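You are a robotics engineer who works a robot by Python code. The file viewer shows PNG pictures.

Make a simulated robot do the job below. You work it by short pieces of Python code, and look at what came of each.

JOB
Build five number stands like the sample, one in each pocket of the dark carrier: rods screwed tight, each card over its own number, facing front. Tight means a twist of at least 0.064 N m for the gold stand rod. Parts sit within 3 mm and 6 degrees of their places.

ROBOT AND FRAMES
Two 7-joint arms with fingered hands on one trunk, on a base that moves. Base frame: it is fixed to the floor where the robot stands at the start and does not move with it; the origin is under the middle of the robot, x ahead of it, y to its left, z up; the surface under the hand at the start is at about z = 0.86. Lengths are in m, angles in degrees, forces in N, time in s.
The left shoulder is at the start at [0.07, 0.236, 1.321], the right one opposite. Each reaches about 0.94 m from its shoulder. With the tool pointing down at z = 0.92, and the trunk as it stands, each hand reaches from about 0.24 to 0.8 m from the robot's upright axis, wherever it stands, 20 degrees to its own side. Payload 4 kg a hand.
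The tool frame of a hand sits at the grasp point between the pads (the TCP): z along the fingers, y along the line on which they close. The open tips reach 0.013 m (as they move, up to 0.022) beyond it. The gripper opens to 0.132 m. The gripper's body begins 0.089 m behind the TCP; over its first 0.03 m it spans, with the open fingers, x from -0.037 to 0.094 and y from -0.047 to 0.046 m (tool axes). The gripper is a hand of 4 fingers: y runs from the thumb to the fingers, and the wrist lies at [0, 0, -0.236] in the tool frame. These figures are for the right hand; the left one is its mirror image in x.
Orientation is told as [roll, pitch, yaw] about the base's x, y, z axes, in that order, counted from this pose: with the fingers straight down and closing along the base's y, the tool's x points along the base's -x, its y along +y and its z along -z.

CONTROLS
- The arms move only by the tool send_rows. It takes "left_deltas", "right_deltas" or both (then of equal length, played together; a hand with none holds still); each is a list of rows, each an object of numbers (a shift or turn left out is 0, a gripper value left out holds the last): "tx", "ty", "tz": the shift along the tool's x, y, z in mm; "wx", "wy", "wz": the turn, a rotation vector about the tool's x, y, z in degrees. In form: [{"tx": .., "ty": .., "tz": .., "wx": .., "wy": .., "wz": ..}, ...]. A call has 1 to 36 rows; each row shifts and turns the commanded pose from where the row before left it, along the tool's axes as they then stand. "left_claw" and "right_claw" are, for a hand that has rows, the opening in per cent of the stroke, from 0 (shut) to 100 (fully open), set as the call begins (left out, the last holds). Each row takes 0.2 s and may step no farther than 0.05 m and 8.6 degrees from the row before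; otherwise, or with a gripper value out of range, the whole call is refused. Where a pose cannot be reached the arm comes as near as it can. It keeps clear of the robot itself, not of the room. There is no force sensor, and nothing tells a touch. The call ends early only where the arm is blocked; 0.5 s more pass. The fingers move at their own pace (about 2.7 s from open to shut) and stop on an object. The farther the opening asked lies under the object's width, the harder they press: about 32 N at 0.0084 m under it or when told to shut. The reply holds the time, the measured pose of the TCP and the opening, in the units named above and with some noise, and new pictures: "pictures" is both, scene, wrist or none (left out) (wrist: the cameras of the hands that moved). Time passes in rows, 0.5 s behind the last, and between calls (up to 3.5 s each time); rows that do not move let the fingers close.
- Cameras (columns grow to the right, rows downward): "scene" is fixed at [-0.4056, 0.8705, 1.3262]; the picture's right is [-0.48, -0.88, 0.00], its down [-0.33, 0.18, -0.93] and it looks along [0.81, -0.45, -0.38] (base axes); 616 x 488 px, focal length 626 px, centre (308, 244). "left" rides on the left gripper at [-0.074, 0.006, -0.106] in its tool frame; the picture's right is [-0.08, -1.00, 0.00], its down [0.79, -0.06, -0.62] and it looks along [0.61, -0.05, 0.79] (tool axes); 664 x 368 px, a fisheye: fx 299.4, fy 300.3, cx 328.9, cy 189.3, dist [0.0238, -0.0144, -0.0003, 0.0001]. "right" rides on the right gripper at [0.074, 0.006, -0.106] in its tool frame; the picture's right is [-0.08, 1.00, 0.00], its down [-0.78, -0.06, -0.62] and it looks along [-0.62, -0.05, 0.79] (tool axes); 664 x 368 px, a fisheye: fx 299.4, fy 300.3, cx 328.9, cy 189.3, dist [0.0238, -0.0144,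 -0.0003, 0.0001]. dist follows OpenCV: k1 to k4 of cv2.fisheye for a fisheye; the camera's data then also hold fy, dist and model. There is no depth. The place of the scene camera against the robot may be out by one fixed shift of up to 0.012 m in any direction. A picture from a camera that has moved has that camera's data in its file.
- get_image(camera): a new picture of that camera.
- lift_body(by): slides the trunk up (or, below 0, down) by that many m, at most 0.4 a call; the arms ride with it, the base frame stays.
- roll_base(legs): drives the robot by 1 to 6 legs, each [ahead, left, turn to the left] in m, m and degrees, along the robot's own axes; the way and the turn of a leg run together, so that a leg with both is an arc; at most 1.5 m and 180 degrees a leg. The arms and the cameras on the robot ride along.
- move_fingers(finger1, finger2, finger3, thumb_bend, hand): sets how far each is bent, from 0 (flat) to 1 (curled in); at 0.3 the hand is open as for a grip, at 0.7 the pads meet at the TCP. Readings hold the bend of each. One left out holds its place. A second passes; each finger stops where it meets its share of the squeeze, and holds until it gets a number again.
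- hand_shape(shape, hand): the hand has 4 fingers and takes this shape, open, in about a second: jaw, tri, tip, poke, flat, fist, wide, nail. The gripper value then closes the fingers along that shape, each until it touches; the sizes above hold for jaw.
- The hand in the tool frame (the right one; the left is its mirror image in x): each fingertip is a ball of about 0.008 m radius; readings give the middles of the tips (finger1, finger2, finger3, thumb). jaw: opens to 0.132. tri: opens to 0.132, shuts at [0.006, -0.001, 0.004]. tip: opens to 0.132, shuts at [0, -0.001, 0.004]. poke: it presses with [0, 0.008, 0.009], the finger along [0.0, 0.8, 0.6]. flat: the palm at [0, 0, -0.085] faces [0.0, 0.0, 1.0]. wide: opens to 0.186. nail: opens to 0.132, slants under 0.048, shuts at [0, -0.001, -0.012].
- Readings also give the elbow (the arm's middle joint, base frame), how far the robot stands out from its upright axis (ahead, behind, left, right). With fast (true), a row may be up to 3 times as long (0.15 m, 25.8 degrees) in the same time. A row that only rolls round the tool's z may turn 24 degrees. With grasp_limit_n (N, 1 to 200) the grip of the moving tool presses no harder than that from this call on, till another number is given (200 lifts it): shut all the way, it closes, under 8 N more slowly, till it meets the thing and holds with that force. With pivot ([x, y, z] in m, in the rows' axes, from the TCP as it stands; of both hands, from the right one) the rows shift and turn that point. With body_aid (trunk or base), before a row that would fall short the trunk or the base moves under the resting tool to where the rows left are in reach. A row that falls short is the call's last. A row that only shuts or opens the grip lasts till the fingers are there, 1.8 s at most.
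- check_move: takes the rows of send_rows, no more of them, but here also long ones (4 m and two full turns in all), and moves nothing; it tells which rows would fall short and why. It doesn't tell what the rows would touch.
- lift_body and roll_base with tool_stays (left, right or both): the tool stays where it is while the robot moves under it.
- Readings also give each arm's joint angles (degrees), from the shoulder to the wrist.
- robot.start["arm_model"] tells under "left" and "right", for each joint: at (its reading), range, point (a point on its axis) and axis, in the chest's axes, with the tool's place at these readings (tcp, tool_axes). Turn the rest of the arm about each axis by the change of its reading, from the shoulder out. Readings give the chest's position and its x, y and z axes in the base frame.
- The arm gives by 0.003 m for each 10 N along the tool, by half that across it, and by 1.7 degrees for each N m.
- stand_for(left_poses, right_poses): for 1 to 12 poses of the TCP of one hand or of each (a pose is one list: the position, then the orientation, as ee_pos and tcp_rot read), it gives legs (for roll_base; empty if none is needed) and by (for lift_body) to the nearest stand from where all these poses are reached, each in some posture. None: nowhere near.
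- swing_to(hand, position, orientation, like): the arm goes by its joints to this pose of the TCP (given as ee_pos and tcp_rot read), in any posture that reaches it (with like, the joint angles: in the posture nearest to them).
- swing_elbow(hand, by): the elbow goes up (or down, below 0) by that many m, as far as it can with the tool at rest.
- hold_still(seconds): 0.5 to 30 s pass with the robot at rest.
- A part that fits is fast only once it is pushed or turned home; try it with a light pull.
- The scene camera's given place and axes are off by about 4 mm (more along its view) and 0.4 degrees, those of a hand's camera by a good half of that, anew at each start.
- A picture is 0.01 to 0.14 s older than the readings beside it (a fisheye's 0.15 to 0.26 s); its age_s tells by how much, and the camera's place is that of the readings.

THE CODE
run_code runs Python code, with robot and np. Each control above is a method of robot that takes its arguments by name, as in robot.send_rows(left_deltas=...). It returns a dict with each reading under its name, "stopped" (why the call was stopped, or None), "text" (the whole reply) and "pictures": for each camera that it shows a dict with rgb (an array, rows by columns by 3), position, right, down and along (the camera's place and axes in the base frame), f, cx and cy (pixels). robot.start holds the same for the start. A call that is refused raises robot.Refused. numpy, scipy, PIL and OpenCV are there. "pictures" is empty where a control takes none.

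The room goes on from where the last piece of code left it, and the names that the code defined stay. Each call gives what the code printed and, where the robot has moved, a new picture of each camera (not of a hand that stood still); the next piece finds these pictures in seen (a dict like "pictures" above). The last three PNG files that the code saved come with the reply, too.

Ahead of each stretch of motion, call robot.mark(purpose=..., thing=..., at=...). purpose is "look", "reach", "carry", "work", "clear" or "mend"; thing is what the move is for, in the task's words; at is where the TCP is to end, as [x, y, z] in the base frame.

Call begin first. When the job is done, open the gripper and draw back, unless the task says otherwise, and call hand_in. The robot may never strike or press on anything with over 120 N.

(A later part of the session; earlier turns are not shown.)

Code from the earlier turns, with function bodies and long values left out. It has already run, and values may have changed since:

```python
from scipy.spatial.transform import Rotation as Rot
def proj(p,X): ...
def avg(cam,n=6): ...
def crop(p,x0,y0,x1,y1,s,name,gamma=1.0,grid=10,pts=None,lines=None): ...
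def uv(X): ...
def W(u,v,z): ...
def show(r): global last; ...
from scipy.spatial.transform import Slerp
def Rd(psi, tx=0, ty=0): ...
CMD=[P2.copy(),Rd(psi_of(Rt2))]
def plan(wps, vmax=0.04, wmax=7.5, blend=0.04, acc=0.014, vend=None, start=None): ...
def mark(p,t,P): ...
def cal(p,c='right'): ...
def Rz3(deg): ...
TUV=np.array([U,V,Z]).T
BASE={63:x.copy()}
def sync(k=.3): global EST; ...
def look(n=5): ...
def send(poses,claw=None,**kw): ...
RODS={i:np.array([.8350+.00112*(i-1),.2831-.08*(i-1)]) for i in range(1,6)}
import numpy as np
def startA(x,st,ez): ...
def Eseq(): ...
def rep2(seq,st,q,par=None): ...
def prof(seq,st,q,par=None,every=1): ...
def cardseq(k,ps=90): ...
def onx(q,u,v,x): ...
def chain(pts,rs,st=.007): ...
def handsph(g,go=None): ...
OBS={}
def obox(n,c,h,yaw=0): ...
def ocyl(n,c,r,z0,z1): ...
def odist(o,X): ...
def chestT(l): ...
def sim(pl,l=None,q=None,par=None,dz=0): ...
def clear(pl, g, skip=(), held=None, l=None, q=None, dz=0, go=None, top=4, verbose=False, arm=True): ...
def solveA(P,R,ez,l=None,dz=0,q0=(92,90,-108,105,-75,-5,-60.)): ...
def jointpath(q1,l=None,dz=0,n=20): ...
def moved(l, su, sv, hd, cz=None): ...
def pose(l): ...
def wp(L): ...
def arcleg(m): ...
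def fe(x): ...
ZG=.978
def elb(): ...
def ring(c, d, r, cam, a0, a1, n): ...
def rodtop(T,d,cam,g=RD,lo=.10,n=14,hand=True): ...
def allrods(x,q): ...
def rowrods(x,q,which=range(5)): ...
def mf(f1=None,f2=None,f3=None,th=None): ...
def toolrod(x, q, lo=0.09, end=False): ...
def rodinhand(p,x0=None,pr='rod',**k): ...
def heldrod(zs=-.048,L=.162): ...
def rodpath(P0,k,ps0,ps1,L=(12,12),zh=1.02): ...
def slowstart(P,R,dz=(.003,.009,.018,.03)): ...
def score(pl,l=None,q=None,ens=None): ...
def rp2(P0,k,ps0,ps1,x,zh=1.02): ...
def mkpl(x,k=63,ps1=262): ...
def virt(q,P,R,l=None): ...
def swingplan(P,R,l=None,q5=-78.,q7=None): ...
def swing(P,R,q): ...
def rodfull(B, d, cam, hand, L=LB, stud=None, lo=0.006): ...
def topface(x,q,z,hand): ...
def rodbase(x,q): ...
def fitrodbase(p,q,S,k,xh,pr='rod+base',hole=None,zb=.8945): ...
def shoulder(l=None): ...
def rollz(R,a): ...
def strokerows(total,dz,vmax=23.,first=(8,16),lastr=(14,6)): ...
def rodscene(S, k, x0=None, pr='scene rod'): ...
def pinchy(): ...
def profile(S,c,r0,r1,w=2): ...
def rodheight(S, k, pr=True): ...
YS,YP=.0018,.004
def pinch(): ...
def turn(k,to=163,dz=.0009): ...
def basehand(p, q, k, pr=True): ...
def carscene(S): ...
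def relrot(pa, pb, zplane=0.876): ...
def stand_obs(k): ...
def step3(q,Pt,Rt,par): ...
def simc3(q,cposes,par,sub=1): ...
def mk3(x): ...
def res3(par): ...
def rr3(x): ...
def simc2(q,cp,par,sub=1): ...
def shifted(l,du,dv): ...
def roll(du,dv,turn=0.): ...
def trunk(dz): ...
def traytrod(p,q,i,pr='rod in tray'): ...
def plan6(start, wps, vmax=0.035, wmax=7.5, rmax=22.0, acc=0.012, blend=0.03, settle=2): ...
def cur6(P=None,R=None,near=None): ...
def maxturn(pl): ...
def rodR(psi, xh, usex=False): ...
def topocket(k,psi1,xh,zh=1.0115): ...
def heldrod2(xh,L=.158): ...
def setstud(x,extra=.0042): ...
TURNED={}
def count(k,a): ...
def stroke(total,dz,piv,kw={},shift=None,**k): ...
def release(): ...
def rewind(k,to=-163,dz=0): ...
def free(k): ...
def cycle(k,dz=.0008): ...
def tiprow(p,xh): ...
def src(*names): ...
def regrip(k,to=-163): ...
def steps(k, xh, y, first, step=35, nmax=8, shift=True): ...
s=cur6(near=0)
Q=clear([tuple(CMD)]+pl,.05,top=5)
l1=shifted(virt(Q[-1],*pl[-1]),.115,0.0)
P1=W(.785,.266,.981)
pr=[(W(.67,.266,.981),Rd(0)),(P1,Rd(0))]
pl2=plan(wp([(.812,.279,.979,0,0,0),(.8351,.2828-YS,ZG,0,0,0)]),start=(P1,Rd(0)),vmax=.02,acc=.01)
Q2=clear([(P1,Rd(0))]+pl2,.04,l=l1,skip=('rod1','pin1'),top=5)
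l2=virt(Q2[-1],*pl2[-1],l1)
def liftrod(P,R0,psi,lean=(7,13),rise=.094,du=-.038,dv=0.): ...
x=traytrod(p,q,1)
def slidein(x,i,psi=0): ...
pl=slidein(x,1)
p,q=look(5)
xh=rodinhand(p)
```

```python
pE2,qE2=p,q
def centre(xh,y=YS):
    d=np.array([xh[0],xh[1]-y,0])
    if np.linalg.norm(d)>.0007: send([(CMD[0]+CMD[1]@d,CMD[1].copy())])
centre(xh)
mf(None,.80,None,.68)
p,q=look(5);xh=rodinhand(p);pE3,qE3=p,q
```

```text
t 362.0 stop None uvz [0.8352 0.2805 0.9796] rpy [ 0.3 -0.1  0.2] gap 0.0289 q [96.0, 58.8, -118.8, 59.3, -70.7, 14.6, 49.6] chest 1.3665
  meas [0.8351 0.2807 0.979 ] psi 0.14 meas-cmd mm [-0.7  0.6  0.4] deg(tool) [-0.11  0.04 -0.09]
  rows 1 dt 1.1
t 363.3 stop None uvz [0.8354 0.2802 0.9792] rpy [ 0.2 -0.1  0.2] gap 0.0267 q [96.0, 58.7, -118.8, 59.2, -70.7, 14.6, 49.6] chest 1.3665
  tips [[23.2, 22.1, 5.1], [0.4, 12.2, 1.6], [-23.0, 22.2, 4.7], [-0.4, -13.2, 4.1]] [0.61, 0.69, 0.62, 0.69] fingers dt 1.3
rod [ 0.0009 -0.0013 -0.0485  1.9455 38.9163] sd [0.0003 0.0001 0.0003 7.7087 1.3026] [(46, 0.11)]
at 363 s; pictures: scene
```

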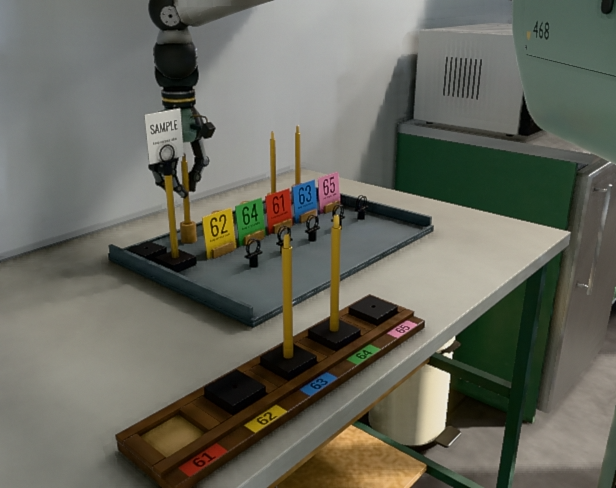

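```python
pl=liftrod(CMD[0].copy(),CMD[1].copy(),0,rise=.099,dv=-.02)
Q=clear(pl[2:],.024,skip=('rod1','pin1','hold1'),held=heldrod(),top=4,go=.032);sc=score(pl);print(sc)
assert sc[0].min()>.028
mark('carry','stand rod',W(*BASE[65][:2],.998))
send(pl);print(elb())
for n in('rod1','pin1'): OBS.pop(n)
p,q=look(5);xh=rodinhand(p)
```

```text
model0: err 0 margin 8 (j5) elbow z 1.382..1.400 end [ 0.562 -0.016  1.387] [ 118   82 -119   89  -74    5   55] dq 11
  model1: err 0 margin 9 (j5) elbow z 1.383..1.400 end [ 0.562 -0.016  1.385] [ 116   82 -116   89  -74    5   55] dq 10
  gaps: trayfloor 15 (HELD at [0.836 0.28  1.   ]); table 21 (HELD at [0.836 0.28  1.   ]); s_card 24 (f1 at [0.81  0.267 1.06 ]); shelf 36 (arm at [0.824 0.274 1.042])
(array([0.0353, 0.0357, 0.0334]), array([8.6118, 9.3406, 9.6034]), array([0.0001, 0.    , 0.    ]), array([1.3869, 1.3848, 1.3848]))
t 365.6 stop None uvz [0.7974 0.2605 1.0779] rpy [12.9 -7.  -0.9] gap 0.0257 q [110.0, 82.8, -109.9, 89.1, -75.3, 4.2, 54.4] chest 1.3662
  meas [0.7981 0.2612 1.0778] psi 0.6 meas-cmd mm [0.4 1.  0.1] deg(tool) [ 0.23 -0.2   0.18]
  rows 9 dt 2.3
[ 0.5602 -0.0149  1.3806]
rod [ 0.0014  0.0013 -0.0487  2.3942 28.3037] sd [0.0003 0.     0.0003 7.3676 0.9393] [(46, 0.1)]
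at 366 s; pictures: scene, right
```

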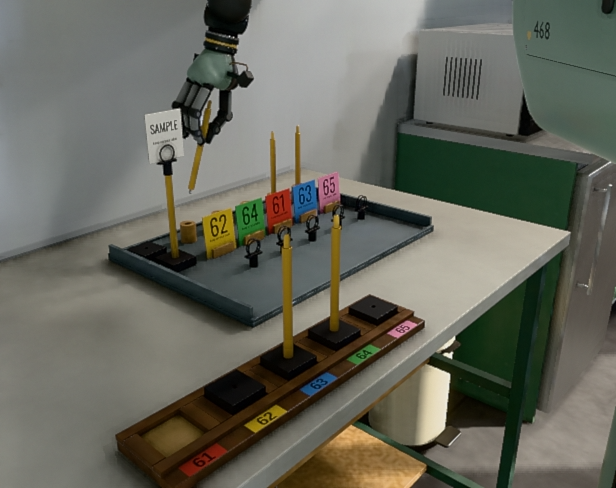

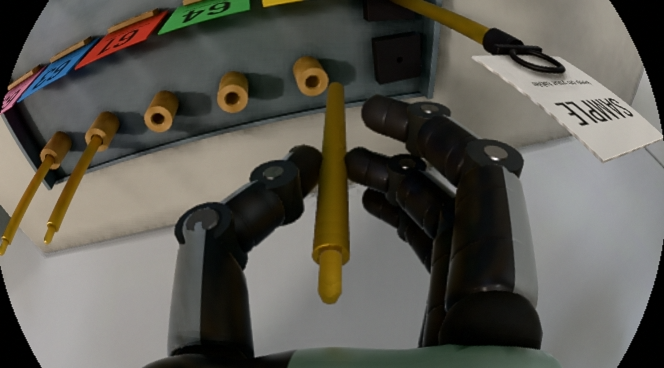

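```python
pE4,qE4=p,q
s_=shoulder();du,dv=.144-s_[0],.085-s_[1]
clear([tuple(CMD),(CMD[0]+TUV@[du,dv,0],CMD[1])],.024,held=heldrod2(xh),go=.032,arm=False)
roll(du,dv);sync(1)
p,q=look(5);xh=rodinhand(p)
pl=topocket(65,270,xh);Q=clear([tuple(CMD)]+pl,.024,held=heldrod2(xh),go=.032,top=5);print(len(pl),score(pl))
```

```text
gaps: card62 22 (HELD at [0.734 0.219 1.078]); card64 23 (HELD at [0.727 0.215 1.078]); s_card 27 (f1 at [0.798 0.26  1.078]); clip2 58 (HELD at [0.682 0.186 1.078]); shelf 142 (wrist at [0.798 0.26  1.078])
t 367.5 stop None uvz [0.682  0.1811 1.0793] rpy [12.9 -7.2 -1. ] gap 0.0257 q [110.0, 82.7, -109.9, 88.9, -75.3, 4.3, 54.3] chest 1.3666
  shoulder [0.142 0.084 1.367] hd 47.3 elbow [ 0.4436 -0.0897  1.3808] cmd [0.6789 0.1892 1.0777] dt 1.9
rod [ 0.0009  0.0013 -0.0485 -0.3206 27.8286] sd [0.0004 0.     0.0003 8.5646 1.033 ] [(45, 0.17)]
  model0: err 0 margin 8 (j5) elbow z 1.382..1.426 end [0.486 0.05  1.42 ] [ 109   57 -123  131  -70   -1 -152] dq 5
  model1: err 0 margin 9 (j5) elbow z 1.381..1.415 end [0.487 0.046 1.407] [ 105   58 -118  130  -73   -2 -153] dq 5
  gaps: base65 7 (HELD at [0.377 0.297 1.011]); carrier 19 (HELD at [0.377 0.297 1.011]); clip2 37 (HELD at [0.637 0.21  1.063]); table 38 (HELD at [0.377 0.297 1.011]); clip1 42 (HELD at [0.624 0.219 1.059]); shelf 54 (arm at [0.383 0.296 1.028])
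18 (array([0.0538, 0.0595, 0.0617]), array([8.2996, 8.513 , 7.4721]), array([0., 0., 0.]), array([1.4201, 1.4069, 1.4043]))
at 367 s; pictures: scene, right, left
```

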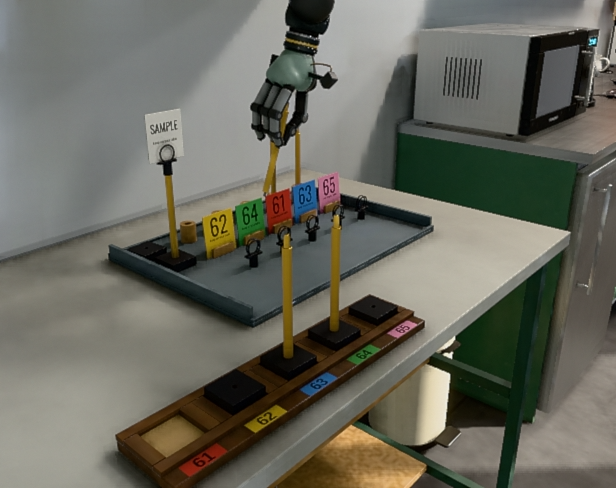

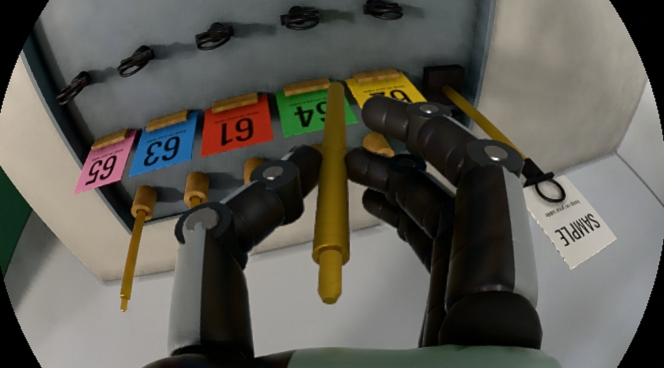

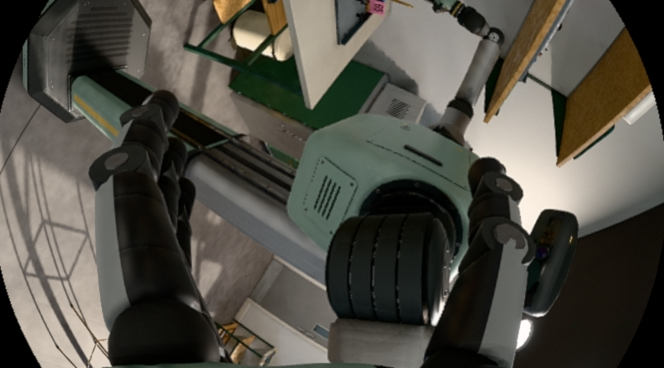

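```python
send(pl,fast=True);print(elb())
p,q=look(6);S=avg('scene',12);xh=rodinhand(p)
x=fitrodbase(p,q,S,65,xh)
```

```text
t 371.3 stop None uvz [0.3766 0.2989 1.0125] rpy [ -1.8  -0.1 -90.1] gap 0.0257 q [107.1, 57.6, -119.6, 130.9, -71.9, -1.2, -152.1] chest 1.3656
  meas [0.3751 0.3005 1.012 ] psi -90.31 meas-cmd mm [-2.3  3.3  0.5] deg(tool) [ 0.24 -0.05  0.31]
  rows 18 dt 3.8
[0.4889 0.0504 1.4106]
rod [ -0.0001   0.0012  -0.0483 -17.5492  32.382 ] sd [0.0004 0.0001 0.0004 8.6984 1.1011] [(41, 0.14)]
rod+base [ 0.3773  0.3     0.9105 -3.5212  0.293   0.15    0.378   0.3003 -1.078   0.8954 -0.0018  0.0001  0.0069] sd [0.0001 0.0002 0.0003 0.5702 2.1297 0.     0.0001 0.0002 0.3168 0.0005 0.0002 0.0003 0.0005] [(87, 0.19), (68, 0.2)]
  stud end - hole (mm) [-0.7 -0.3  8.3] tilt mrad [-4.  0.] hole px [337.6  82.8]
at 371 s; pictures: scene, right, fit.png
```

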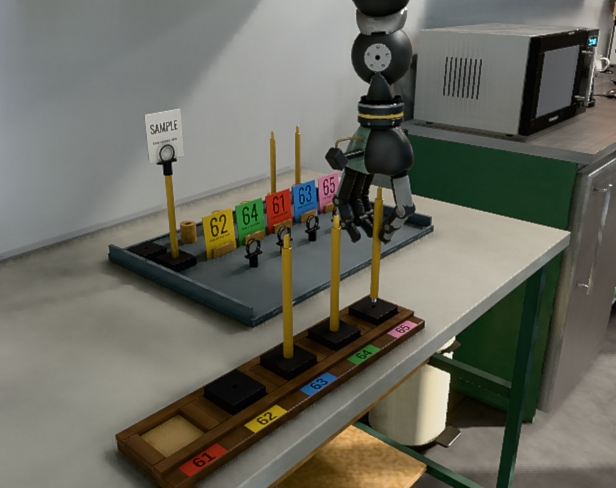

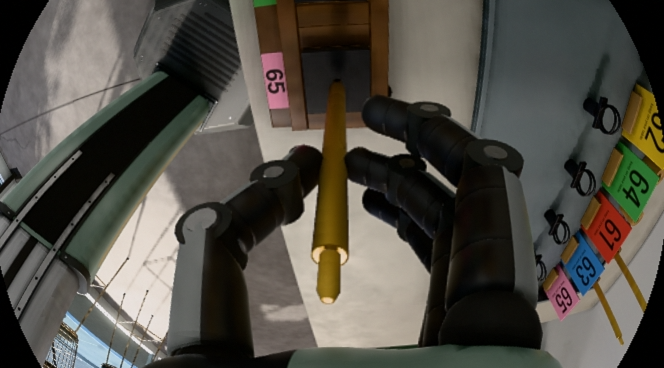

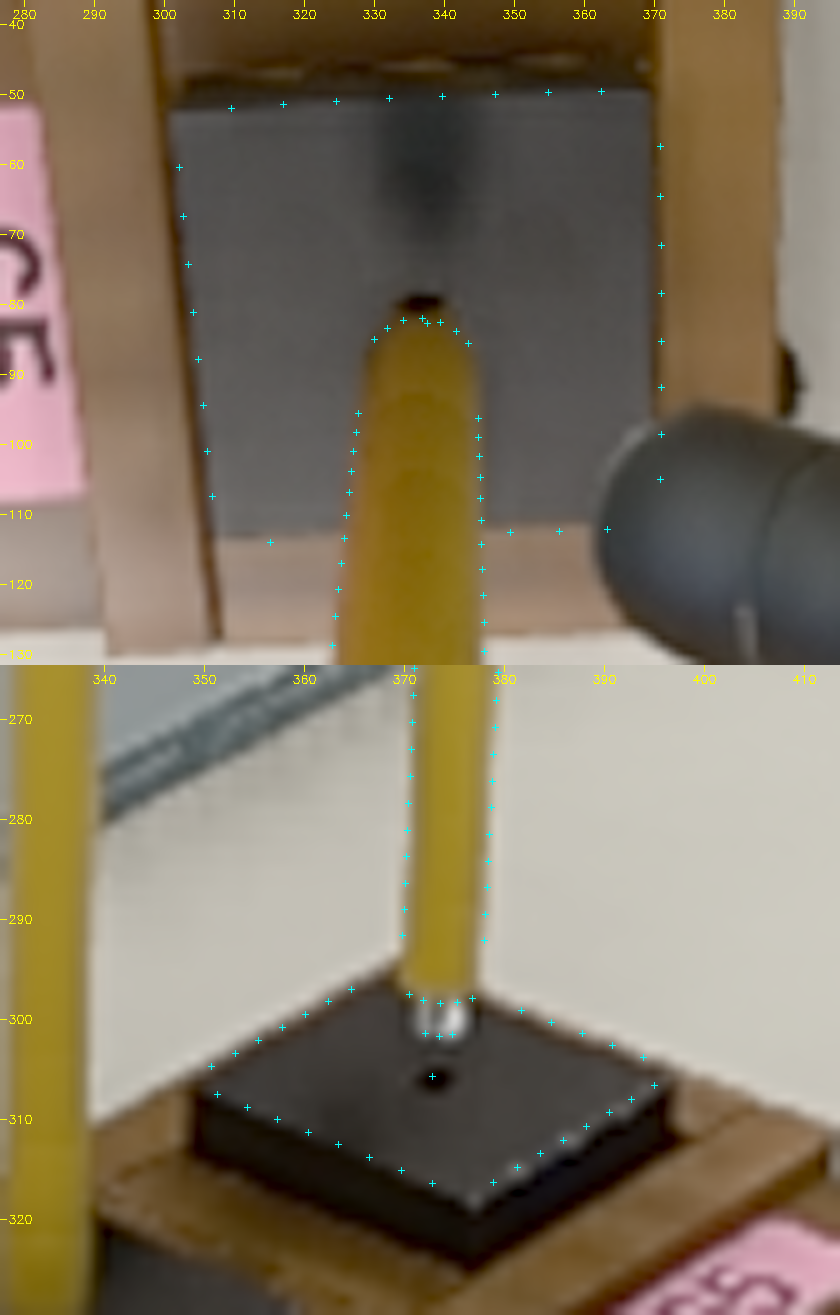

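```python
setstud(x)
p,q=look(6);S=avg('scene',12);xh=rodinhand(p)
rodscene(S,65)
c=proj(cal(S,'scene'),W(*BASE[65][:2],.8945));a=crop(S,c[0]-42,c[1]-40,c[0]+42,c[1]+25,10,'a.png',gamma=.6)
```

```text
t 372.9 stop None uvz [0.3777 0.2988 1.0003] rpy [ -1.8  -0.1 -90.2] gap 0.0257 q [105.4, 57.3, -120.2, 129.9, -70.8, -2.8, -152.9] chest 1.3656
  meas [0.3775 0.2992 1.0008] psi -90.28 meas-cmd mm [-0.1  0.9  0.4] deg(tool) [ 0.05 -0.09  0.22]
  rows 7 dt 1.6
rod [-0.0002  0.0012 -0.0485 -9.3513 27.62  ] sd [0.0004 0.0001 0.0003 9.4485 1.3073] [(44, 0.22)]
scene rod base [ 0.3784  0.2998 -0.6251] gap mm 3.54 lean mrad 2 off mm 1.5
at 373 s; pictures: scene, right, a.png
```

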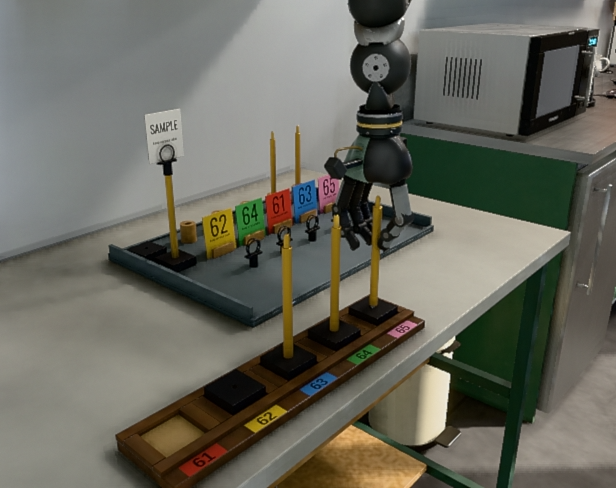

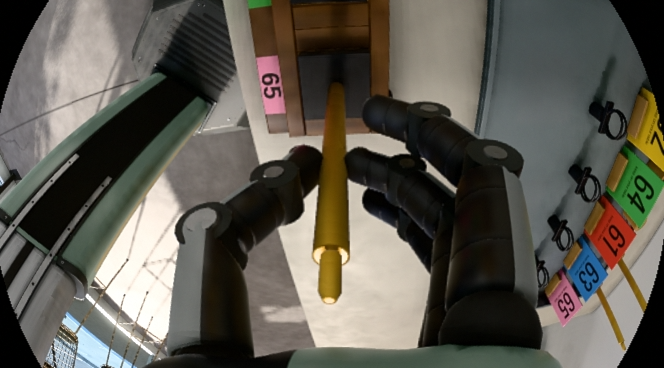

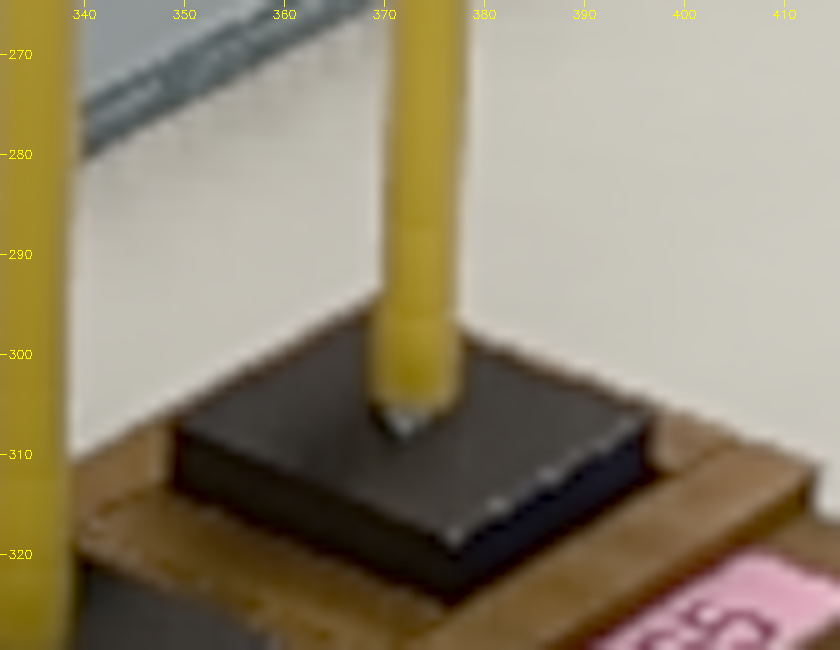

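```python
def turn(total,dz,piv,shift=(0,0),upright=False,rest=0,**k):
    # turn about the upright line through the point piv (tool x, y); positive = tighten
    a=np.cumsum([r['wz'] for r in strokerows(total,dz,**k)]);piv=np.array([piv[0],piv[1],.0045]);P0,R0=CMD[0].copy(),CMD[1].copy()
    C0=P0+R0@piv;C1=C0+R0@[shift[0],shift[1],0];R1=Rd(cur6()[3]) if upright else R0;sl=Slerp([0,1],Rot.from_matrix([R0,R1]));pl=[]
    for i,t in enumerate(a):
        R=Rz3(-t)@sl(min(1,(i+1)/3)).as_matrix();pl.append((C1-R@piv-[0,0,dz*t/total],R))
    r=send(pl+[pl[-1]]*rest,fast=True);print('  elbow',elb(),'tips',np.round(1000*np.array(r['right_fingertips'])[[1,3]],1).tolist());return r
mark('work','stand rod',CMD[0])
tot=163-last['right_joint angles'][6]+3
turn(tot,.0009,xh[:2],vmax=23.5,first=(8,),lastr=(14,5));count(65,tot)
p,q=look(4);xh=rodinhand(p);S=avg('scene',12);rodscene(S,65)
```

```text
t 376.6 stop None uvz [0.3802 0.2995 0.9994] rpy [ -1.7   0.1 -49. ] gap 0.0256 q [102.8, 56.7, -117.1, 129.2, -73.2, -3.0, 166.3] chest 1.3657
  meas [0.3793 0.2988 0.9996] psi -49.0 meas-cmd mm [1.6 1.  0.1] deg(tool) [ 0.17 -0.01 -0.02]
  rows 16 dt 3.7
  elbow [0.4919 0.0596 1.4022] tips [[-0.2, 12.7, 2.0], [0.4, -11.0, 3.6]]
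  turned so far 319
rod [ 0.0008  0.0014 -0.0483 -0.6145 19.6061] sd [0.0004 0.0001 0.0003 9.4306 1.2176] [(43, 0.19)]
scene rod base [ 0.3781  0.2995 -2.035 ] gap mm 3.28 lean mrad 7 off mm 1.4
at 377 s; pictures: scene, right
```

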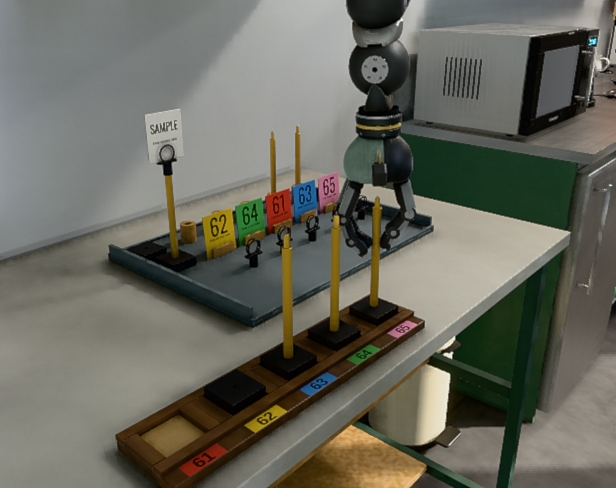

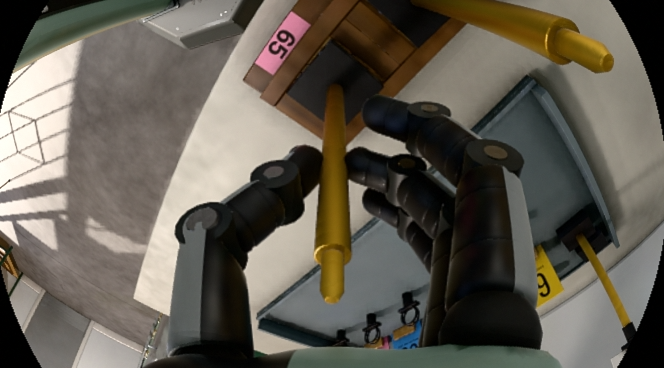

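```python
def rewind(k,to=-163,dz=0):
    p,q=look(4);xh=rodinhand(p,pr=None)
    assert abs(xh[0])<.004 and abs(xh[1]-.003)<.0045,xh
    dy=float(xh[1]-YS);dx=float(xh[0]-.0003)*.8
    tot=to-last['right_joint angles'][6]
    return turn(tot-4,dz,(xh[0]-dx,YS),shift=(dx,dy),upright=True,vmax=23.5,first=(8,),lastr=(14,5))
free(65)
p,q=look(4);xh=rodinhand(p);assert abs(xh[4])<50 and abs(xh[0])<.004
cycle(65)
```

```text
t 377.7 stop None uvz [0.3804 0.2989 0.9989] rpy [ -1.8   0.  -48.7] gap 0.0331 q [102.8, 56.9, -117.2, 129.3, -73.2, -3.2, 166.1] chest 1.3657
  tips [[23.2, 22.1, 5.1], [0.6, 22.6, 4.6], [-23.0, 22.2, 4.7], [0.2, -20.0, 3.7]] [0.61, 0.61, 0.62, 0.64] fingers dt 1.1
rod [ 0.0002  0.0004 -0.0486 -0.9303 28.5205] sd [0.0004 0.0001 0.0003 9.2263 1.5131] [(55, 0.22)]
  base [ 0.3776  0.2995 -2.8595] tip row 196.29 -> gap 2.72 | foot row 306.0 -> gap 3.14 col off -1.2
rod [ 0.0002  0.0004 -0.0486 -1.9319 28.4103] sd [0.0004 0.0001 0.0003 9.2196 1.5153] [(55, 0.21)]
t 381.6 stop None uvz [0.3764 0.2978 0.9985] rpy [  0.   -0.1 -75.7] gap 0.0325 q [109.4, 54.7, -126.2, 131.3, -67.6, -4.5, -164.9] chest 1.3683
  meas [0.3746 0.2997 1.    ] psi -75.81 meas-cmd mm [-2.4  1.6  0.8] deg(tool) [ 0.13 -0.02 -0.05]
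  rows 17 dt 3.9
  elbow [0.4876 0.0624 1.4254] tips [[0.6, 22.6, 4.6], [-0.2, -18.6, 3.4]]
rod [ -0.0002   0.0024  -0.0483 -11.9281  -0.9116] sd [0.0003 0.     0.0003 7.624  0.7769] [(58, 0.15)]
t 382.9 stop None uvz [0.3762 0.2977 0.9983] rpy [ -0.1  -0.3 -75.8] gap 0.0241 q [109.4, 54.7, -126.2, 131.2, -67.6, -4.5, -164.8] chest 1.3683
  tips [[23.2, 22.1, 5.1], [-0.7, 16.1, 4.1], [-23.0, 22.2, 4.7], [0.8, -9.1, 2.6]] [0.61, 0.66, 0.62, 0.7] fingers dt 1.3
t 386.5 stop None uvz [0.3763 0.2956 0.9985] rpy [ -0.   -0.1 -46.7] gap 0.0236 q [100.0, 58.2, -113.7, 131.4, -75.3, -6.0, 165.3] chest 1.3638
  rows 16 dt 3.6 elbow [0.4903 0.0527 1.3892] cmd [0.3758 0.296  0.9985] -46.6 tips [[-0.7, 16.1, 4.1], [0.8, -9.1, 2.6]]
  turned so far 650
  pinch width 25.2
t 387.5 stop None uvz [0.3763 0.2955 0.9987] rpy [  0.   -0.2 -46.5] gap 0.0329 q [100.1, 58.2, -113.7, 131.3, -75.3, -5.9, 165.1] chest 1.3639
  tips [[23.2, 22.1, 5.1], [-0.2, 22.3, 4.9], [-23.0, 22.2, 4.7], [0.2, -19.6, 2.7]] [0.61, 0.61, 0.62, 0.63] fingers dt 1.0
rod [ 0.0013  0.0037 -0.0483  5.7771 -2.5057] sd [0.0003 0.     0.0003 7.8599 0.7397] [(55, 0.18)]
  base [ 0.3776  0.2995 -2.898 ] tip row 197.09 -> gap 1.58 | foot row 305.89 -> gap 3.31 col off -1.1
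at 387 s; pictures: scene, right
```

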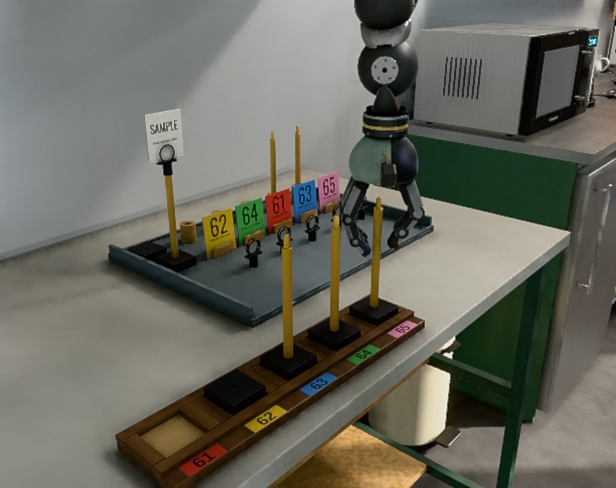

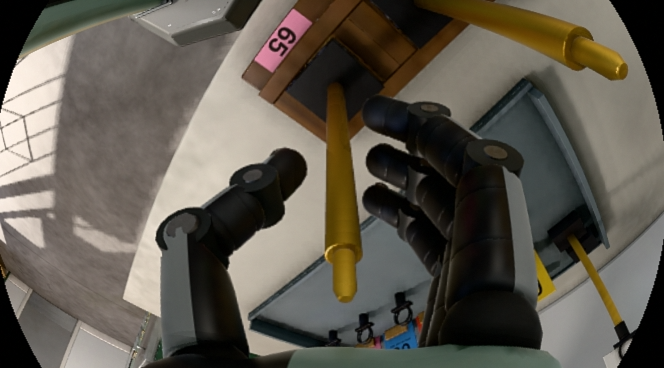

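```python
cycle(65);cycle(65)
```

```text
t 391.0 stop None uvz [0.3756 0.2972 0.998 ] rpy [  0.1   0.  -74.4] gap 0.0327 q [109.9, 54.4, -127.3, 131.3, -66.7, -4.9, -166.2] chest 1.3688
  meas [0.3745 0.2998 0.9977] psi -74.36 meas-cmd mm [-1.6  1.4 -1. ] deg(tool) [-0.12  0.03 -0.14]
  rows 16 dt 3.5
  elbow [0.4891 0.0656 1.4243] tips [[-0.2, 22.3, 4.9], [0.2, -19.6, 2.7]]
rod [ -0.0001   0.0025  -0.0493 -13.0504  -3.5039] sd [0.0003 0.     0.0002 7.6358 0.7851] [(58, 0.12)]
t 392.3 stop None uvz [0.3752 0.2973 0.9982] rpy [  0.1   0.  -74.4] gap 0.0244 q [109.9, 54.4, -127.3, 131.3, -66.7, -4.9, -166.1] chest 1.3688
  tips [[23.2, 22.1, 5.1], [0.0, 14.8, 2.3], [-23.0, 22.2, 4.7], [0.1, -9.5, 4.0]] [0.61, 0.67, 0.62, 0.7] fingers dt 1.3
t 396.1 stop None uvz [0.3756 0.2977 0.996 ] rpy [  0.1   0.2 -46.6] gap 0.0235 q [99.0, 58.6, -113.0, 131.1, -75.0, -6.4, 164.8] chest 1.3643
  rows 16 dt 3.8 elbow [0.4913 0.0472 1.3855] cmd [0.3755 0.2965 0.9976] -46.6 tips [[0.1, 15.3, 3.5], [0.3, -9.0, 3.3]]
  turned so far 982
  pinch width 24.3
t 397.2 stop None uvz [0.3766 0.2977 0.9977] rpy [  0.1   0.2 -46.6] gap 0.0333 q [99.1, 58.7, -113.0, 131.0, -75.1, -6.4, 164.6] chest 1.3642
  tips [[23.2, 22.1, 5.1], [0.1, 23.5, 4.4], [-23.0, 22.2, 4.7], [-0.4, -19.7, 3.2]] [0.61, 0.61, 0.62, 0.63] fingers dt 1.1
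rod [  0.0004   0.0027  -0.049  -10.2304  -3.6387] sd [0.0003 0.     0.0002 7.3882 0.746 ] [(57, 0.12)]
  base [ 0.3776  0.2995 -2.9331] tip row 197.79 -> gap 0.57 | foot row 306.5 -> gap 2.32 col off -1.2
t 400.7 stop None uvz [0.3762 0.298  0.997 ] rpy [  0.2   0.  -75. ] gap 0.0326 q [110.2, 54.4, -127.3, 131.5, -66.8, -4.8, -165.3] chest 1.3647
  meas [0.3758 0.2981 0.9968] psi -75.11 meas-cmd mm [-0.1 -0.1 -0.7] deg(tool) [-0.1  -0.03  0.11]
  rows 16 dt 3.5
  elbow [0.4864 0.0649 1.4226] tips [[0.1, 23.5, 4.4], [0.3, -20.0, 4.6]]
rod [ -0.0005   0.0032  -0.0495 -13.2297  -4.1285] sd [0.0003 0.     0.0003 7.8729 0.7622] [(57, 0.19)]
t 401.9 stop None uvz [0.3761 0.2979 0.9968] rpy [  0.    0.1 -75.2] gap 0.0242 q [110.1, 54.4, -127.3, 131.4, -66.8, -4.7, -165.2] chest 1.3647
  tips [[23.2, 22.1, 5.1], [0.3, 13.8, 2.6], [-23.0, 22.2, 4.7], [0.1, -10.2, 5.1]] [0.61, 0.67, 0.62, 0.7] fingers dt 1.2
t 405.5 stop None uvz [0.3748 0.2969 0.994 ] rpy [  0.1  -0.2 -46.2] gap 0.0237 q [98.4, 57.9, -113.5, 130.6, -74.7, -7.3, 164.3] chest 1.3692
  rows 16 dt 3.6 elbow [0.4916 0.0523 1.3906] cmd [0.3765 0.2967 0.9965] -46.2 tips [[0.0, 15.9, 3.2], [0.2, -9.4, 3.7]]
  turned so far 1313
  pinch width 25.3
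t 406.6 stop None uvz [0.3751 0.297  0.9938] rpy [ -0.   -0.1 -45.9] gap 0.0328 q [98.4, 57.9, -113.5, 130.6, -74.7, -7.4, 164.1] chest 1.3692
  tips [[23.2, 22.1, 5.1], [1.1, 23.4, 5.1], [-23.0, 22.2, 4.7], [-0.5, -20.1, 4.1]] [0.61, 0.61, 0.62, 0.63] fingers dt 1.1
rod [ 0.0003  0.0031 -0.05   -1.6852 -2.6885] sd [0.0003 0.     0.0002 7.0576 0.6936] [(58, 0.11)]
  base [ 0.3776  0.2995 -2.8959] tip row 198.49 -> gap -0.43 | foot row 306.9 -> gap 1.65 col off -1.2
at 407 s; pictures: scene, right
```

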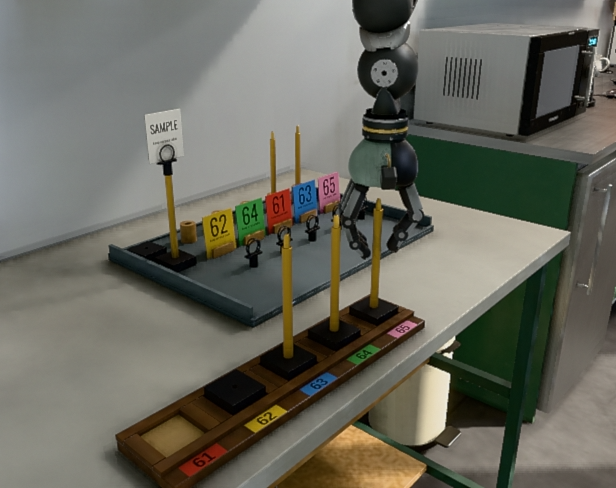

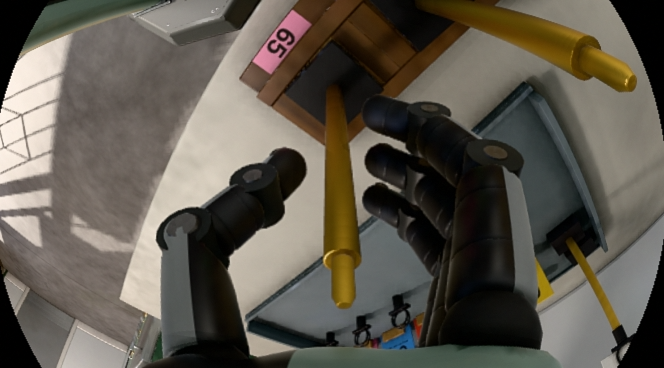

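```python
def finish(k,to=-60,aim=1435,step=22,nmax=5):
    xh,y=regrip(k,to);piv=(xh[0]*.5,y);a=aim-TURNED[k]
    turn(a,a/360*.001,piv,shift=(0,-(y-xh[1])),vmax=23.5,first=(8,),lastr=(14,5));count(k,a)
    p,q=look(6);x0=rodinhand(p)
    return more(k,x0,piv,step,nmax)
def more(k,x0,piv,step=22,nmax=5):
    xs=x0
    for i in range(nmax):
        if last['right_joint angles'][6]+step>168: return None
        turn(step,0,piv,vmax=16,first=(6,),lastr=(4,),rest=1);count(k,step)
        p,q=look(10);x1=rodinhand(p);t=np.array(last['right_fingertips']);print('   drift',round(1000*(x1[0]-x0[0]),1),'width',round(1000*(t[1,1]-t[3,1]),1))
        if abs(x1[0]-x0[0])>.0012 or abs(x1[0])>.003 or t[1,1]-t[3,1]<.0222: return p
        x0=x1
    return None
pb=finish(65,nmax=3)
```

```text
t 409.4 stop None uvz [0.3776 0.3018 0.9939] rpy [   0.1    0.2 -178.2] gap 0.0328 q [105.3, 55.3, -122.1, 130.3, -69.6, -5.9, -62.9] chest 1.369
  meas [0.3768 0.303  0.994 ] psi -178.45 meas-cmd mm [-1.   1.9 -1.8] deg(tool) [-0.04  0.16  0.4 ]
  rows 12 dt 2.8
  elbow [0.4919 0.0643 1.4103] tips [[1.1, 23.4, 5.1], [-0.5, -20.1, 4.1]]
rod [ 0.0021  0.0023 -0.0497  0.0044 -1.5976] sd [0.0003 0.     0.0002 6.8017 0.7267] [(58, 0.13)]
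t 410.8 stop None uvz [0.3765 0.3014 0.9946] rpy [   0.     0.  -178.5] gap 0.0239 q [105.3, 55.4, -122.1, 130.3, -69.6, -5.8, -62.7] chest 1.369
  tips [[23.2, 22.1, 5.1], [0.9, 15.3, 3.0], [-23.0, 22.2, 4.7], [0.2, -9.1, 4.2]] [0.61, 0.66, 0.62, 0.7] fingers dt 1.4
t 412.7 stop None uvz [0.3837 0.2976 0.994 ] rpy [ 0.1  0.1 59.9] gap 0.0238 q [101.8, 57.8, -117.1, 129.5, -72.7, -5.7, 56.8] chest 1.3658
  meas [0.3839 0.299  0.9943] psi 59.68 meas-cmd mm [ 1.3  0.8 -0.6] deg(tool) [-0.11  0.08  0.19]
  rows 8 dt 1.9
  elbow [0.4898 0.0496 1.3967] tips [[-0.2, 15.9, 2.0], [0.6, -9.0, 2.8]]
  turned so far 1435
rod [ 0.0029  0.0038 -0.0497 10.6482 -7.1755] sd [0.0004 0.     0.0004 8.6766 0.6869] [(43, 0.09)]
t 413.7 stop None uvz [0.382  0.2954 0.9952] rpy [ 0.1  0.  37.6] gap 0.023 q [101.3, 58.3, -116.8, 130.0, -72.8, -6.3, 79.1] chest 1.3682
  meas [0.3834 0.297  0.9958] psi 37.52 meas-cmd mm [1.  0.2 1.1] deg(tool) [ 0.06 -0.12  0.32]
  rows 4 dt 1.0
  elbow [0.4899 0.0483 1.395 ] tips [[-0.7, 14.3, 2.5], [-0.6, -9.0, 3.8]]
  turned so far 1457
rod [  0.0047   0.0041  -0.0526 -12.2516 -16.1925] sd [0.0004 0.     0.0004 7.6996 0.7765] [(35, 0.15)]
   drift 1.8 width 23.3
at 414 s; pictures: scene, right
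```

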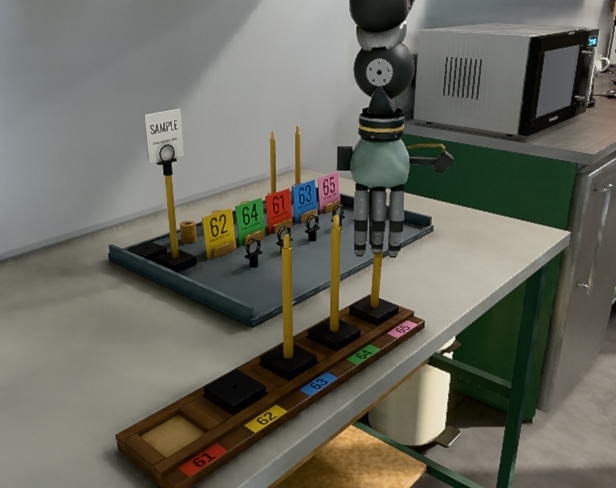

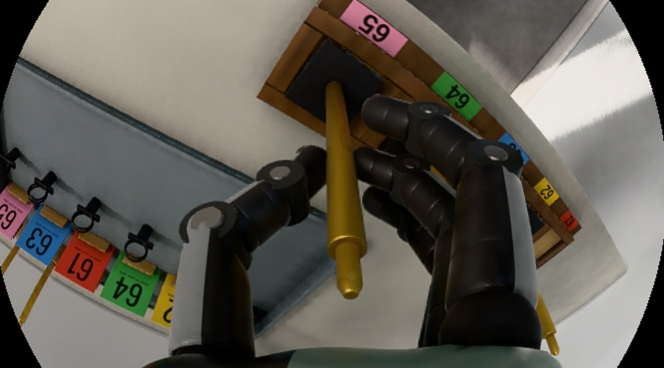

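```python
def spring():
    show(robot.hold_still(seconds=.5));pb,q=look(12);x1=rodinhand(pb)
    release();pc,q=look(12);x2=rodinhand(pc);r=relrot(pb,pc);print('  twist about',round(r[2]/1.7,3),'Nm');return r,x2
r,x2=spring()
```

```text
t 414.2 stop None uvz [0.3822 0.2954 0.9952] rpy [ 0.1 -0.1 37.6] gap 0.023 q [101.3, 58.3, -116.8, 130.0, -72.8, -6.3, 79.0] chest 1.3682
rod [  0.0054   0.0042  -0.053  -14.7266 -10.3959] sd [0.0004 0.     0.0004 7.0414 0.7433] [(36, 0.1)]
t 415.3 stop None uvz [0.3823 0.2974 0.995 ] rpy [ 0.1 -0.1 37.6] gap 0.0328 q [101.2, 58.1, -116.8, 129.8, -72.8, -6.3, 79.0] chest 1.3682
  tips [[23.2, 22.1, 5.1], [0.5, 22.9, 5.0], [-23.0, 22.2, 4.7], [0.2, -19.9, 2.7]] [0.61, 0.61, 0.62, 0.63] fingers dt 1.1
rod [ 0.0019  0.0035 -0.0492 13.1094 -3.053 ] sd [0.0003 0.     0.0002 7.1714 0.6897] [(56, 0.14)]
  hand turned [ 0.006  0.015 -0.011] shifted [-0.48  0.44  0.31] n 155 res 0.059
  twist about -0.007 Nm
at 415 s; pictures: scene, right
```

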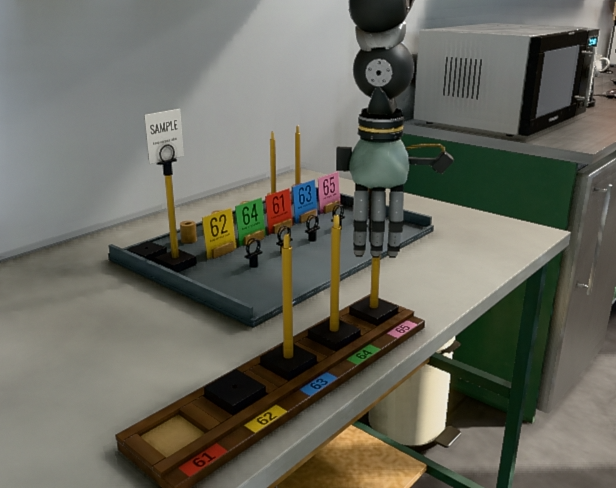

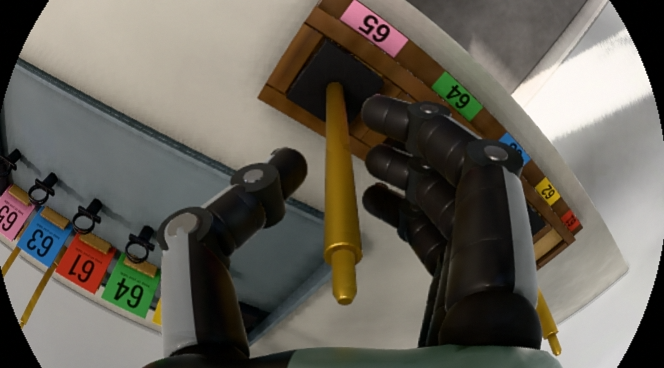

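```python
mark('work','stand rod',CMD[0])
centre(x2,.0022)
pinch();pa,q=look(12);xa=rodinhand(pa);za=last['right_ee_pos'][2]
P0=CMD[0].copy();R0=CMD[1].copy()
send([(P0-[0,0,d],R0) for d in(.002,.004,.006,.0068,.007,.00701)])
pb,q=look(12);xb=rodinhand(pb);r=relrot(pa,pb);print(np.round(1000*np.array(last['right_fingertips'])[[1,3]],1))
print('descent',r[5],'force about',round((7-r[5])/.3,1),'N; rod moved in hand',round(1000*(xa[2]-xb[2]),1))
```

```text
t 415.8 stop None uvz [0.3796 0.2962 0.9947] rpy [ 0.1 -0.1 37.6] gap 0.0327 q [101.1, 58.1, -116.8, 130.2, -72.8, -6.5, 79.4] chest 1.3682
  meas [0.381  0.2971 0.9942] psi 37.55 meas-cmd mm [ 0.7  0.5 -0.9] deg(tool) [ 0.12 -0.02  0.13]
  rows 1 dt 0.5
t 417.1 stop None uvz [0.38   0.2961 0.9947] rpy [ 0.   0.  37.6] gap 0.0243 q [101.1, 58.0, -116.8, 130.1, -72.9, -6.5, 79.4] chest 1.3682
  tips [[23.2, 22.1, 5.1], [0.4, 14.9, 3.2], [-23.0, 22.2, 4.7], [0.8, -9.8, 3.9]] [0.61, 0.66, 0.62, 0.7] fingers dt 1.3
rod [ 0.0008  0.0027 -0.0504 -3.7078 -1.5943] sd [0.0004 0.     0.0003 7.8872 0.7742] [(43, 0.18)]
t 418.8 stop None uvz [0.3807 0.2973 0.988 ] rpy [ 0.2 -0.1 37.8] gap 0.0259 q [100.1, 57.7, -116.9, 129.6, -72.2, -7.4, 79.0] chest 1.3677
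  meas [0.3807 0.2983 0.9892] psi 37.64 meas-cmd mm [0.4 1.7 1.3] deg(tool) [-0.01 -0.06  0.  ]
  rows 6 dt 1.7
rod [ 0.0011  0.0006 -0.0507  6.0736 -1.0827] sd [0.0004 0.     0.0004 9.5569 0.9335] [(38, 0.18)]
  hand turned [-0.154  0.07  -0.076] shifted [-0.46  1.83  5.66] n 175 res 0.2
[[  0.   13.4   2.2]
 [ -0.1 -11.6   4.8]]
descent 5.658723763944397 force about 4.5 N; rod moved in hand 0.3
at 419 s; pictures: scene, right
```

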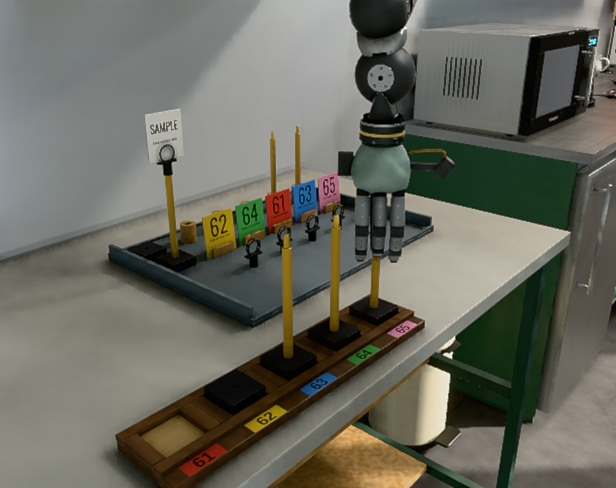

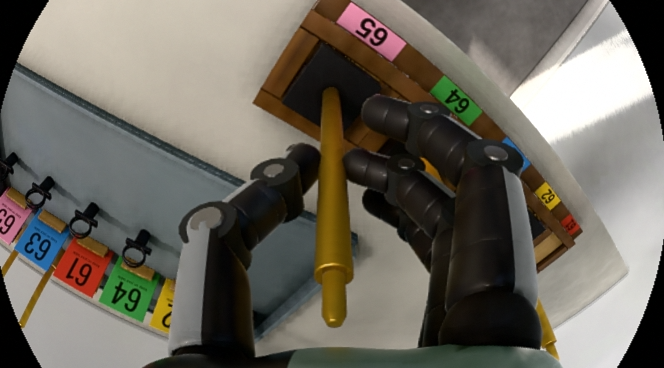

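```python
xb=rodinhand(pb,zs=-.056)
release();pc,q=look(12);xc=rodinhand(pc,zs=-.057);r=relrot(pb,pc);r2=relrot(pa,pc)
```

```text
rod [ 0.0007  0.0006 -0.0551 24.5013 -0.2545] sd [0.0004 0.     0.0002 7.6616 0.8538] [(44, 0.15)]
t 419.9 stop None uvz [0.3794 0.2975 0.987 ] rpy [ 0.2  0.  37.7] gap 0.0332 q [100.0, 57.7, -117.0, 129.6, -72.1, -7.5, 79.1] chest 1.3678
  tips [[23.2, 22.1, 5.1], [0.4, 23.2, 5.2], [-23.0, 22.2, 4.7], [-0.5, -19.8, 3.6]] [0.61, 0.61, 0.62, 0.64] fingers dt 1.1
rod [ 0.0001  0.0019 -0.0566 16.034  -1.7872] sd [0.0004 0.     0.0002 7.01   0.7636] [(57, 0.14)]
  hand turned [0.024 0.154 0.083] shifted [ 0.16 -1.25  1.33] n 161 res 0.069
  hand turned [-0.183  0.284 -0.007] shifted [-0.35  0.41  6.5 ] n 165 res 0.241
at 420 s; pictures: scene, right
```

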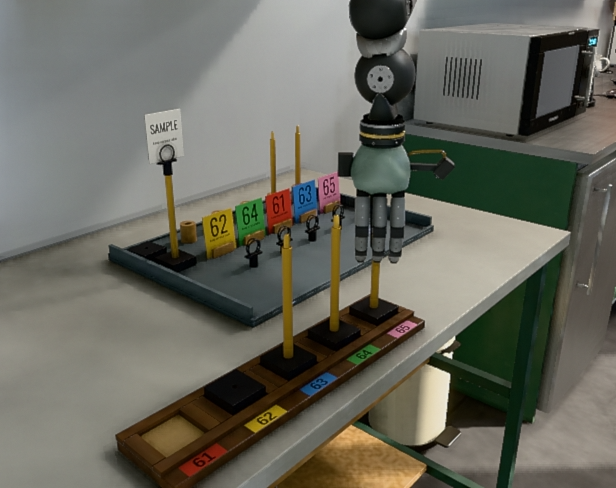

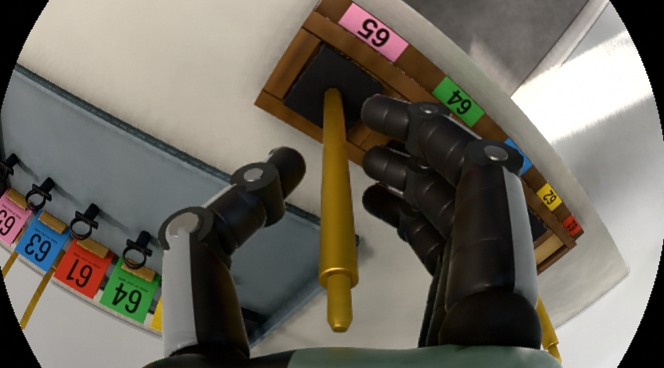

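```python
def tiphand():
    S=[];N=[]
    for x in(.023,-.023): S+=chain([(x,.103,-.02),(x,.07,-.05),(x,.034,-.09)],[.009,.0105,.011])
    return np.array(S)
ps=cur6(near=0)[3];a=-(92-ps)
R1=Rz3(-a)@CMD[1];clear([(CMD[0],R1),(CMD[0],Rz3(-35)@R1)],.132,held=tiphand(),arm=False,skip=('base65',))
turn(a,-.008,(0,-.0003),shift=(xc[0]-.0003,xc[1]+.0003),vmax=20,first=(8,),lastr=(6,))
show(robot.hand_shape(shape='tip',hand='right'));print(np.round(1000*np.array(last['right_fingertips']),1).tolist(),last['right_bend'])
p,q=look(6);xh=rodinhand(p)
```

```text
gaps: R64 37 (f3 at [0.38  0.297 0.988]); P64 39 (HELD at [0.38  0.297 0.988]); base64 84 (f3 at [0.38  0.297 0.988]); carrier 93 (f3 at [0.38  0.297 0.988]); shelf 285 (wrist at [0.38  0.297 0.988])
t 421.3 stop None uvz [0.3784 0.2986 0.9963] rpy [ 0.2  0.3 92.5] gap 0.0332 q [102.6, 57.0, -117.8, 130.2, -72.6, -5.5, 25.5] chest 1.3659
  meas [0.3787 0.2993 0.9963] psi 92.37 meas-cmd mm [-0.5  0.8  0.6] deg(tool) [-0.02  0.19 -0.37]
  rows 5 dt 1.4
  elbow [0.4921 0.0542 1.3979] tips [[0.4, 23.2, 5.2], [-0.5, -19.8, 3.6]]
t 422.2 stop None uvz [0.3784 0.2985 0.9961] rpy [ 0.2  0.3 92.3] gap 0.132 q [102.6, 57.0, -117.8, 130.2, -72.6, -5.5, 25.7] chest 1.3659
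[[23.4, 98.9, -10.0], [-0.4, 73.1, 5.8], [-22.6, 99.6, -9.0], [0.5, -71.8, 5.7]] [0.05, 0.31, 0.05, 0.31]
rod [ 0.0012 -0.     -0.0489  2.5795 -2.7854] sd [0.0003 0.     0.0002 6.8283 0.7912] [(58, 0.13)]
at 422 s; pictures: scene, right
```

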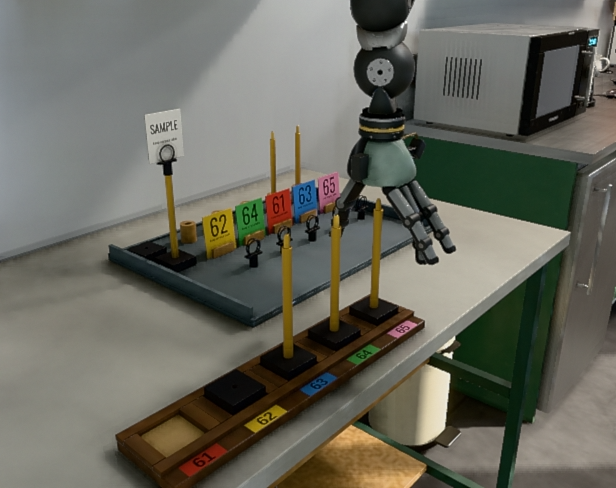

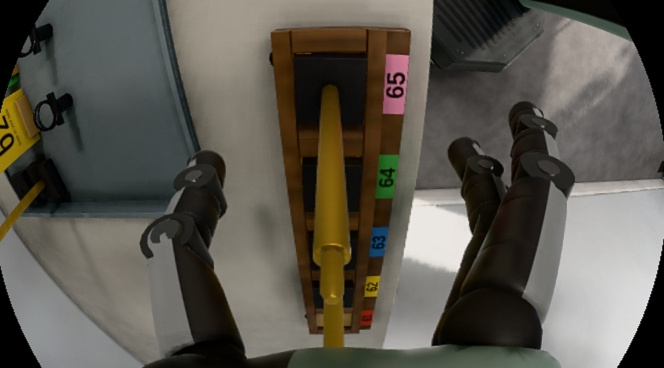

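```python
P1=CMD[0]+CMD[1]@[.001,0,0]
send([(P1,CMD[1].copy())]*13,0,grasp_limit_n=200)
def tips(): print('  tips',np.round(1000*np.array(last['right_fingertips']),1).tolist(),last['right_bend'],last['right_shape'],last['right_finger_gap'])
tips();p,q=look(8);xh=rodinhand(p)
```

```text
t 429.8 stop None uvz [0.3795 0.2978 0.9953] rpy [ 0.3  0.3 92.3] gap 0.0077 q [102.6, 57.2, -117.9, 130.3, -72.5, -5.6, 25.6] chest 1.3659
  meas [0.3794 0.2983 0.9946] psi 92.21 meas-cmd mm [ 0.3  0.6 -1.2] deg(tool) [-0.19  0.26 -0.13]
  rows 13 dt 7.6
  tips [[22.7, 76.6, 3.7], [-0.7, 10.9, 4.1], [-23.0, 78.0, 3.6], [0.8, -11.0, 3.0]] [0.27, 0.69, 0.26, 0.68] tip 0.0077
rod [ -0.0003   0.0002  -0.0494   8.5013 -12.9252] sd [0.0004 0.     0.0003 8.0043 0.8273] [(44, 0.16)]
at 430 s; pictures: scene, right
```

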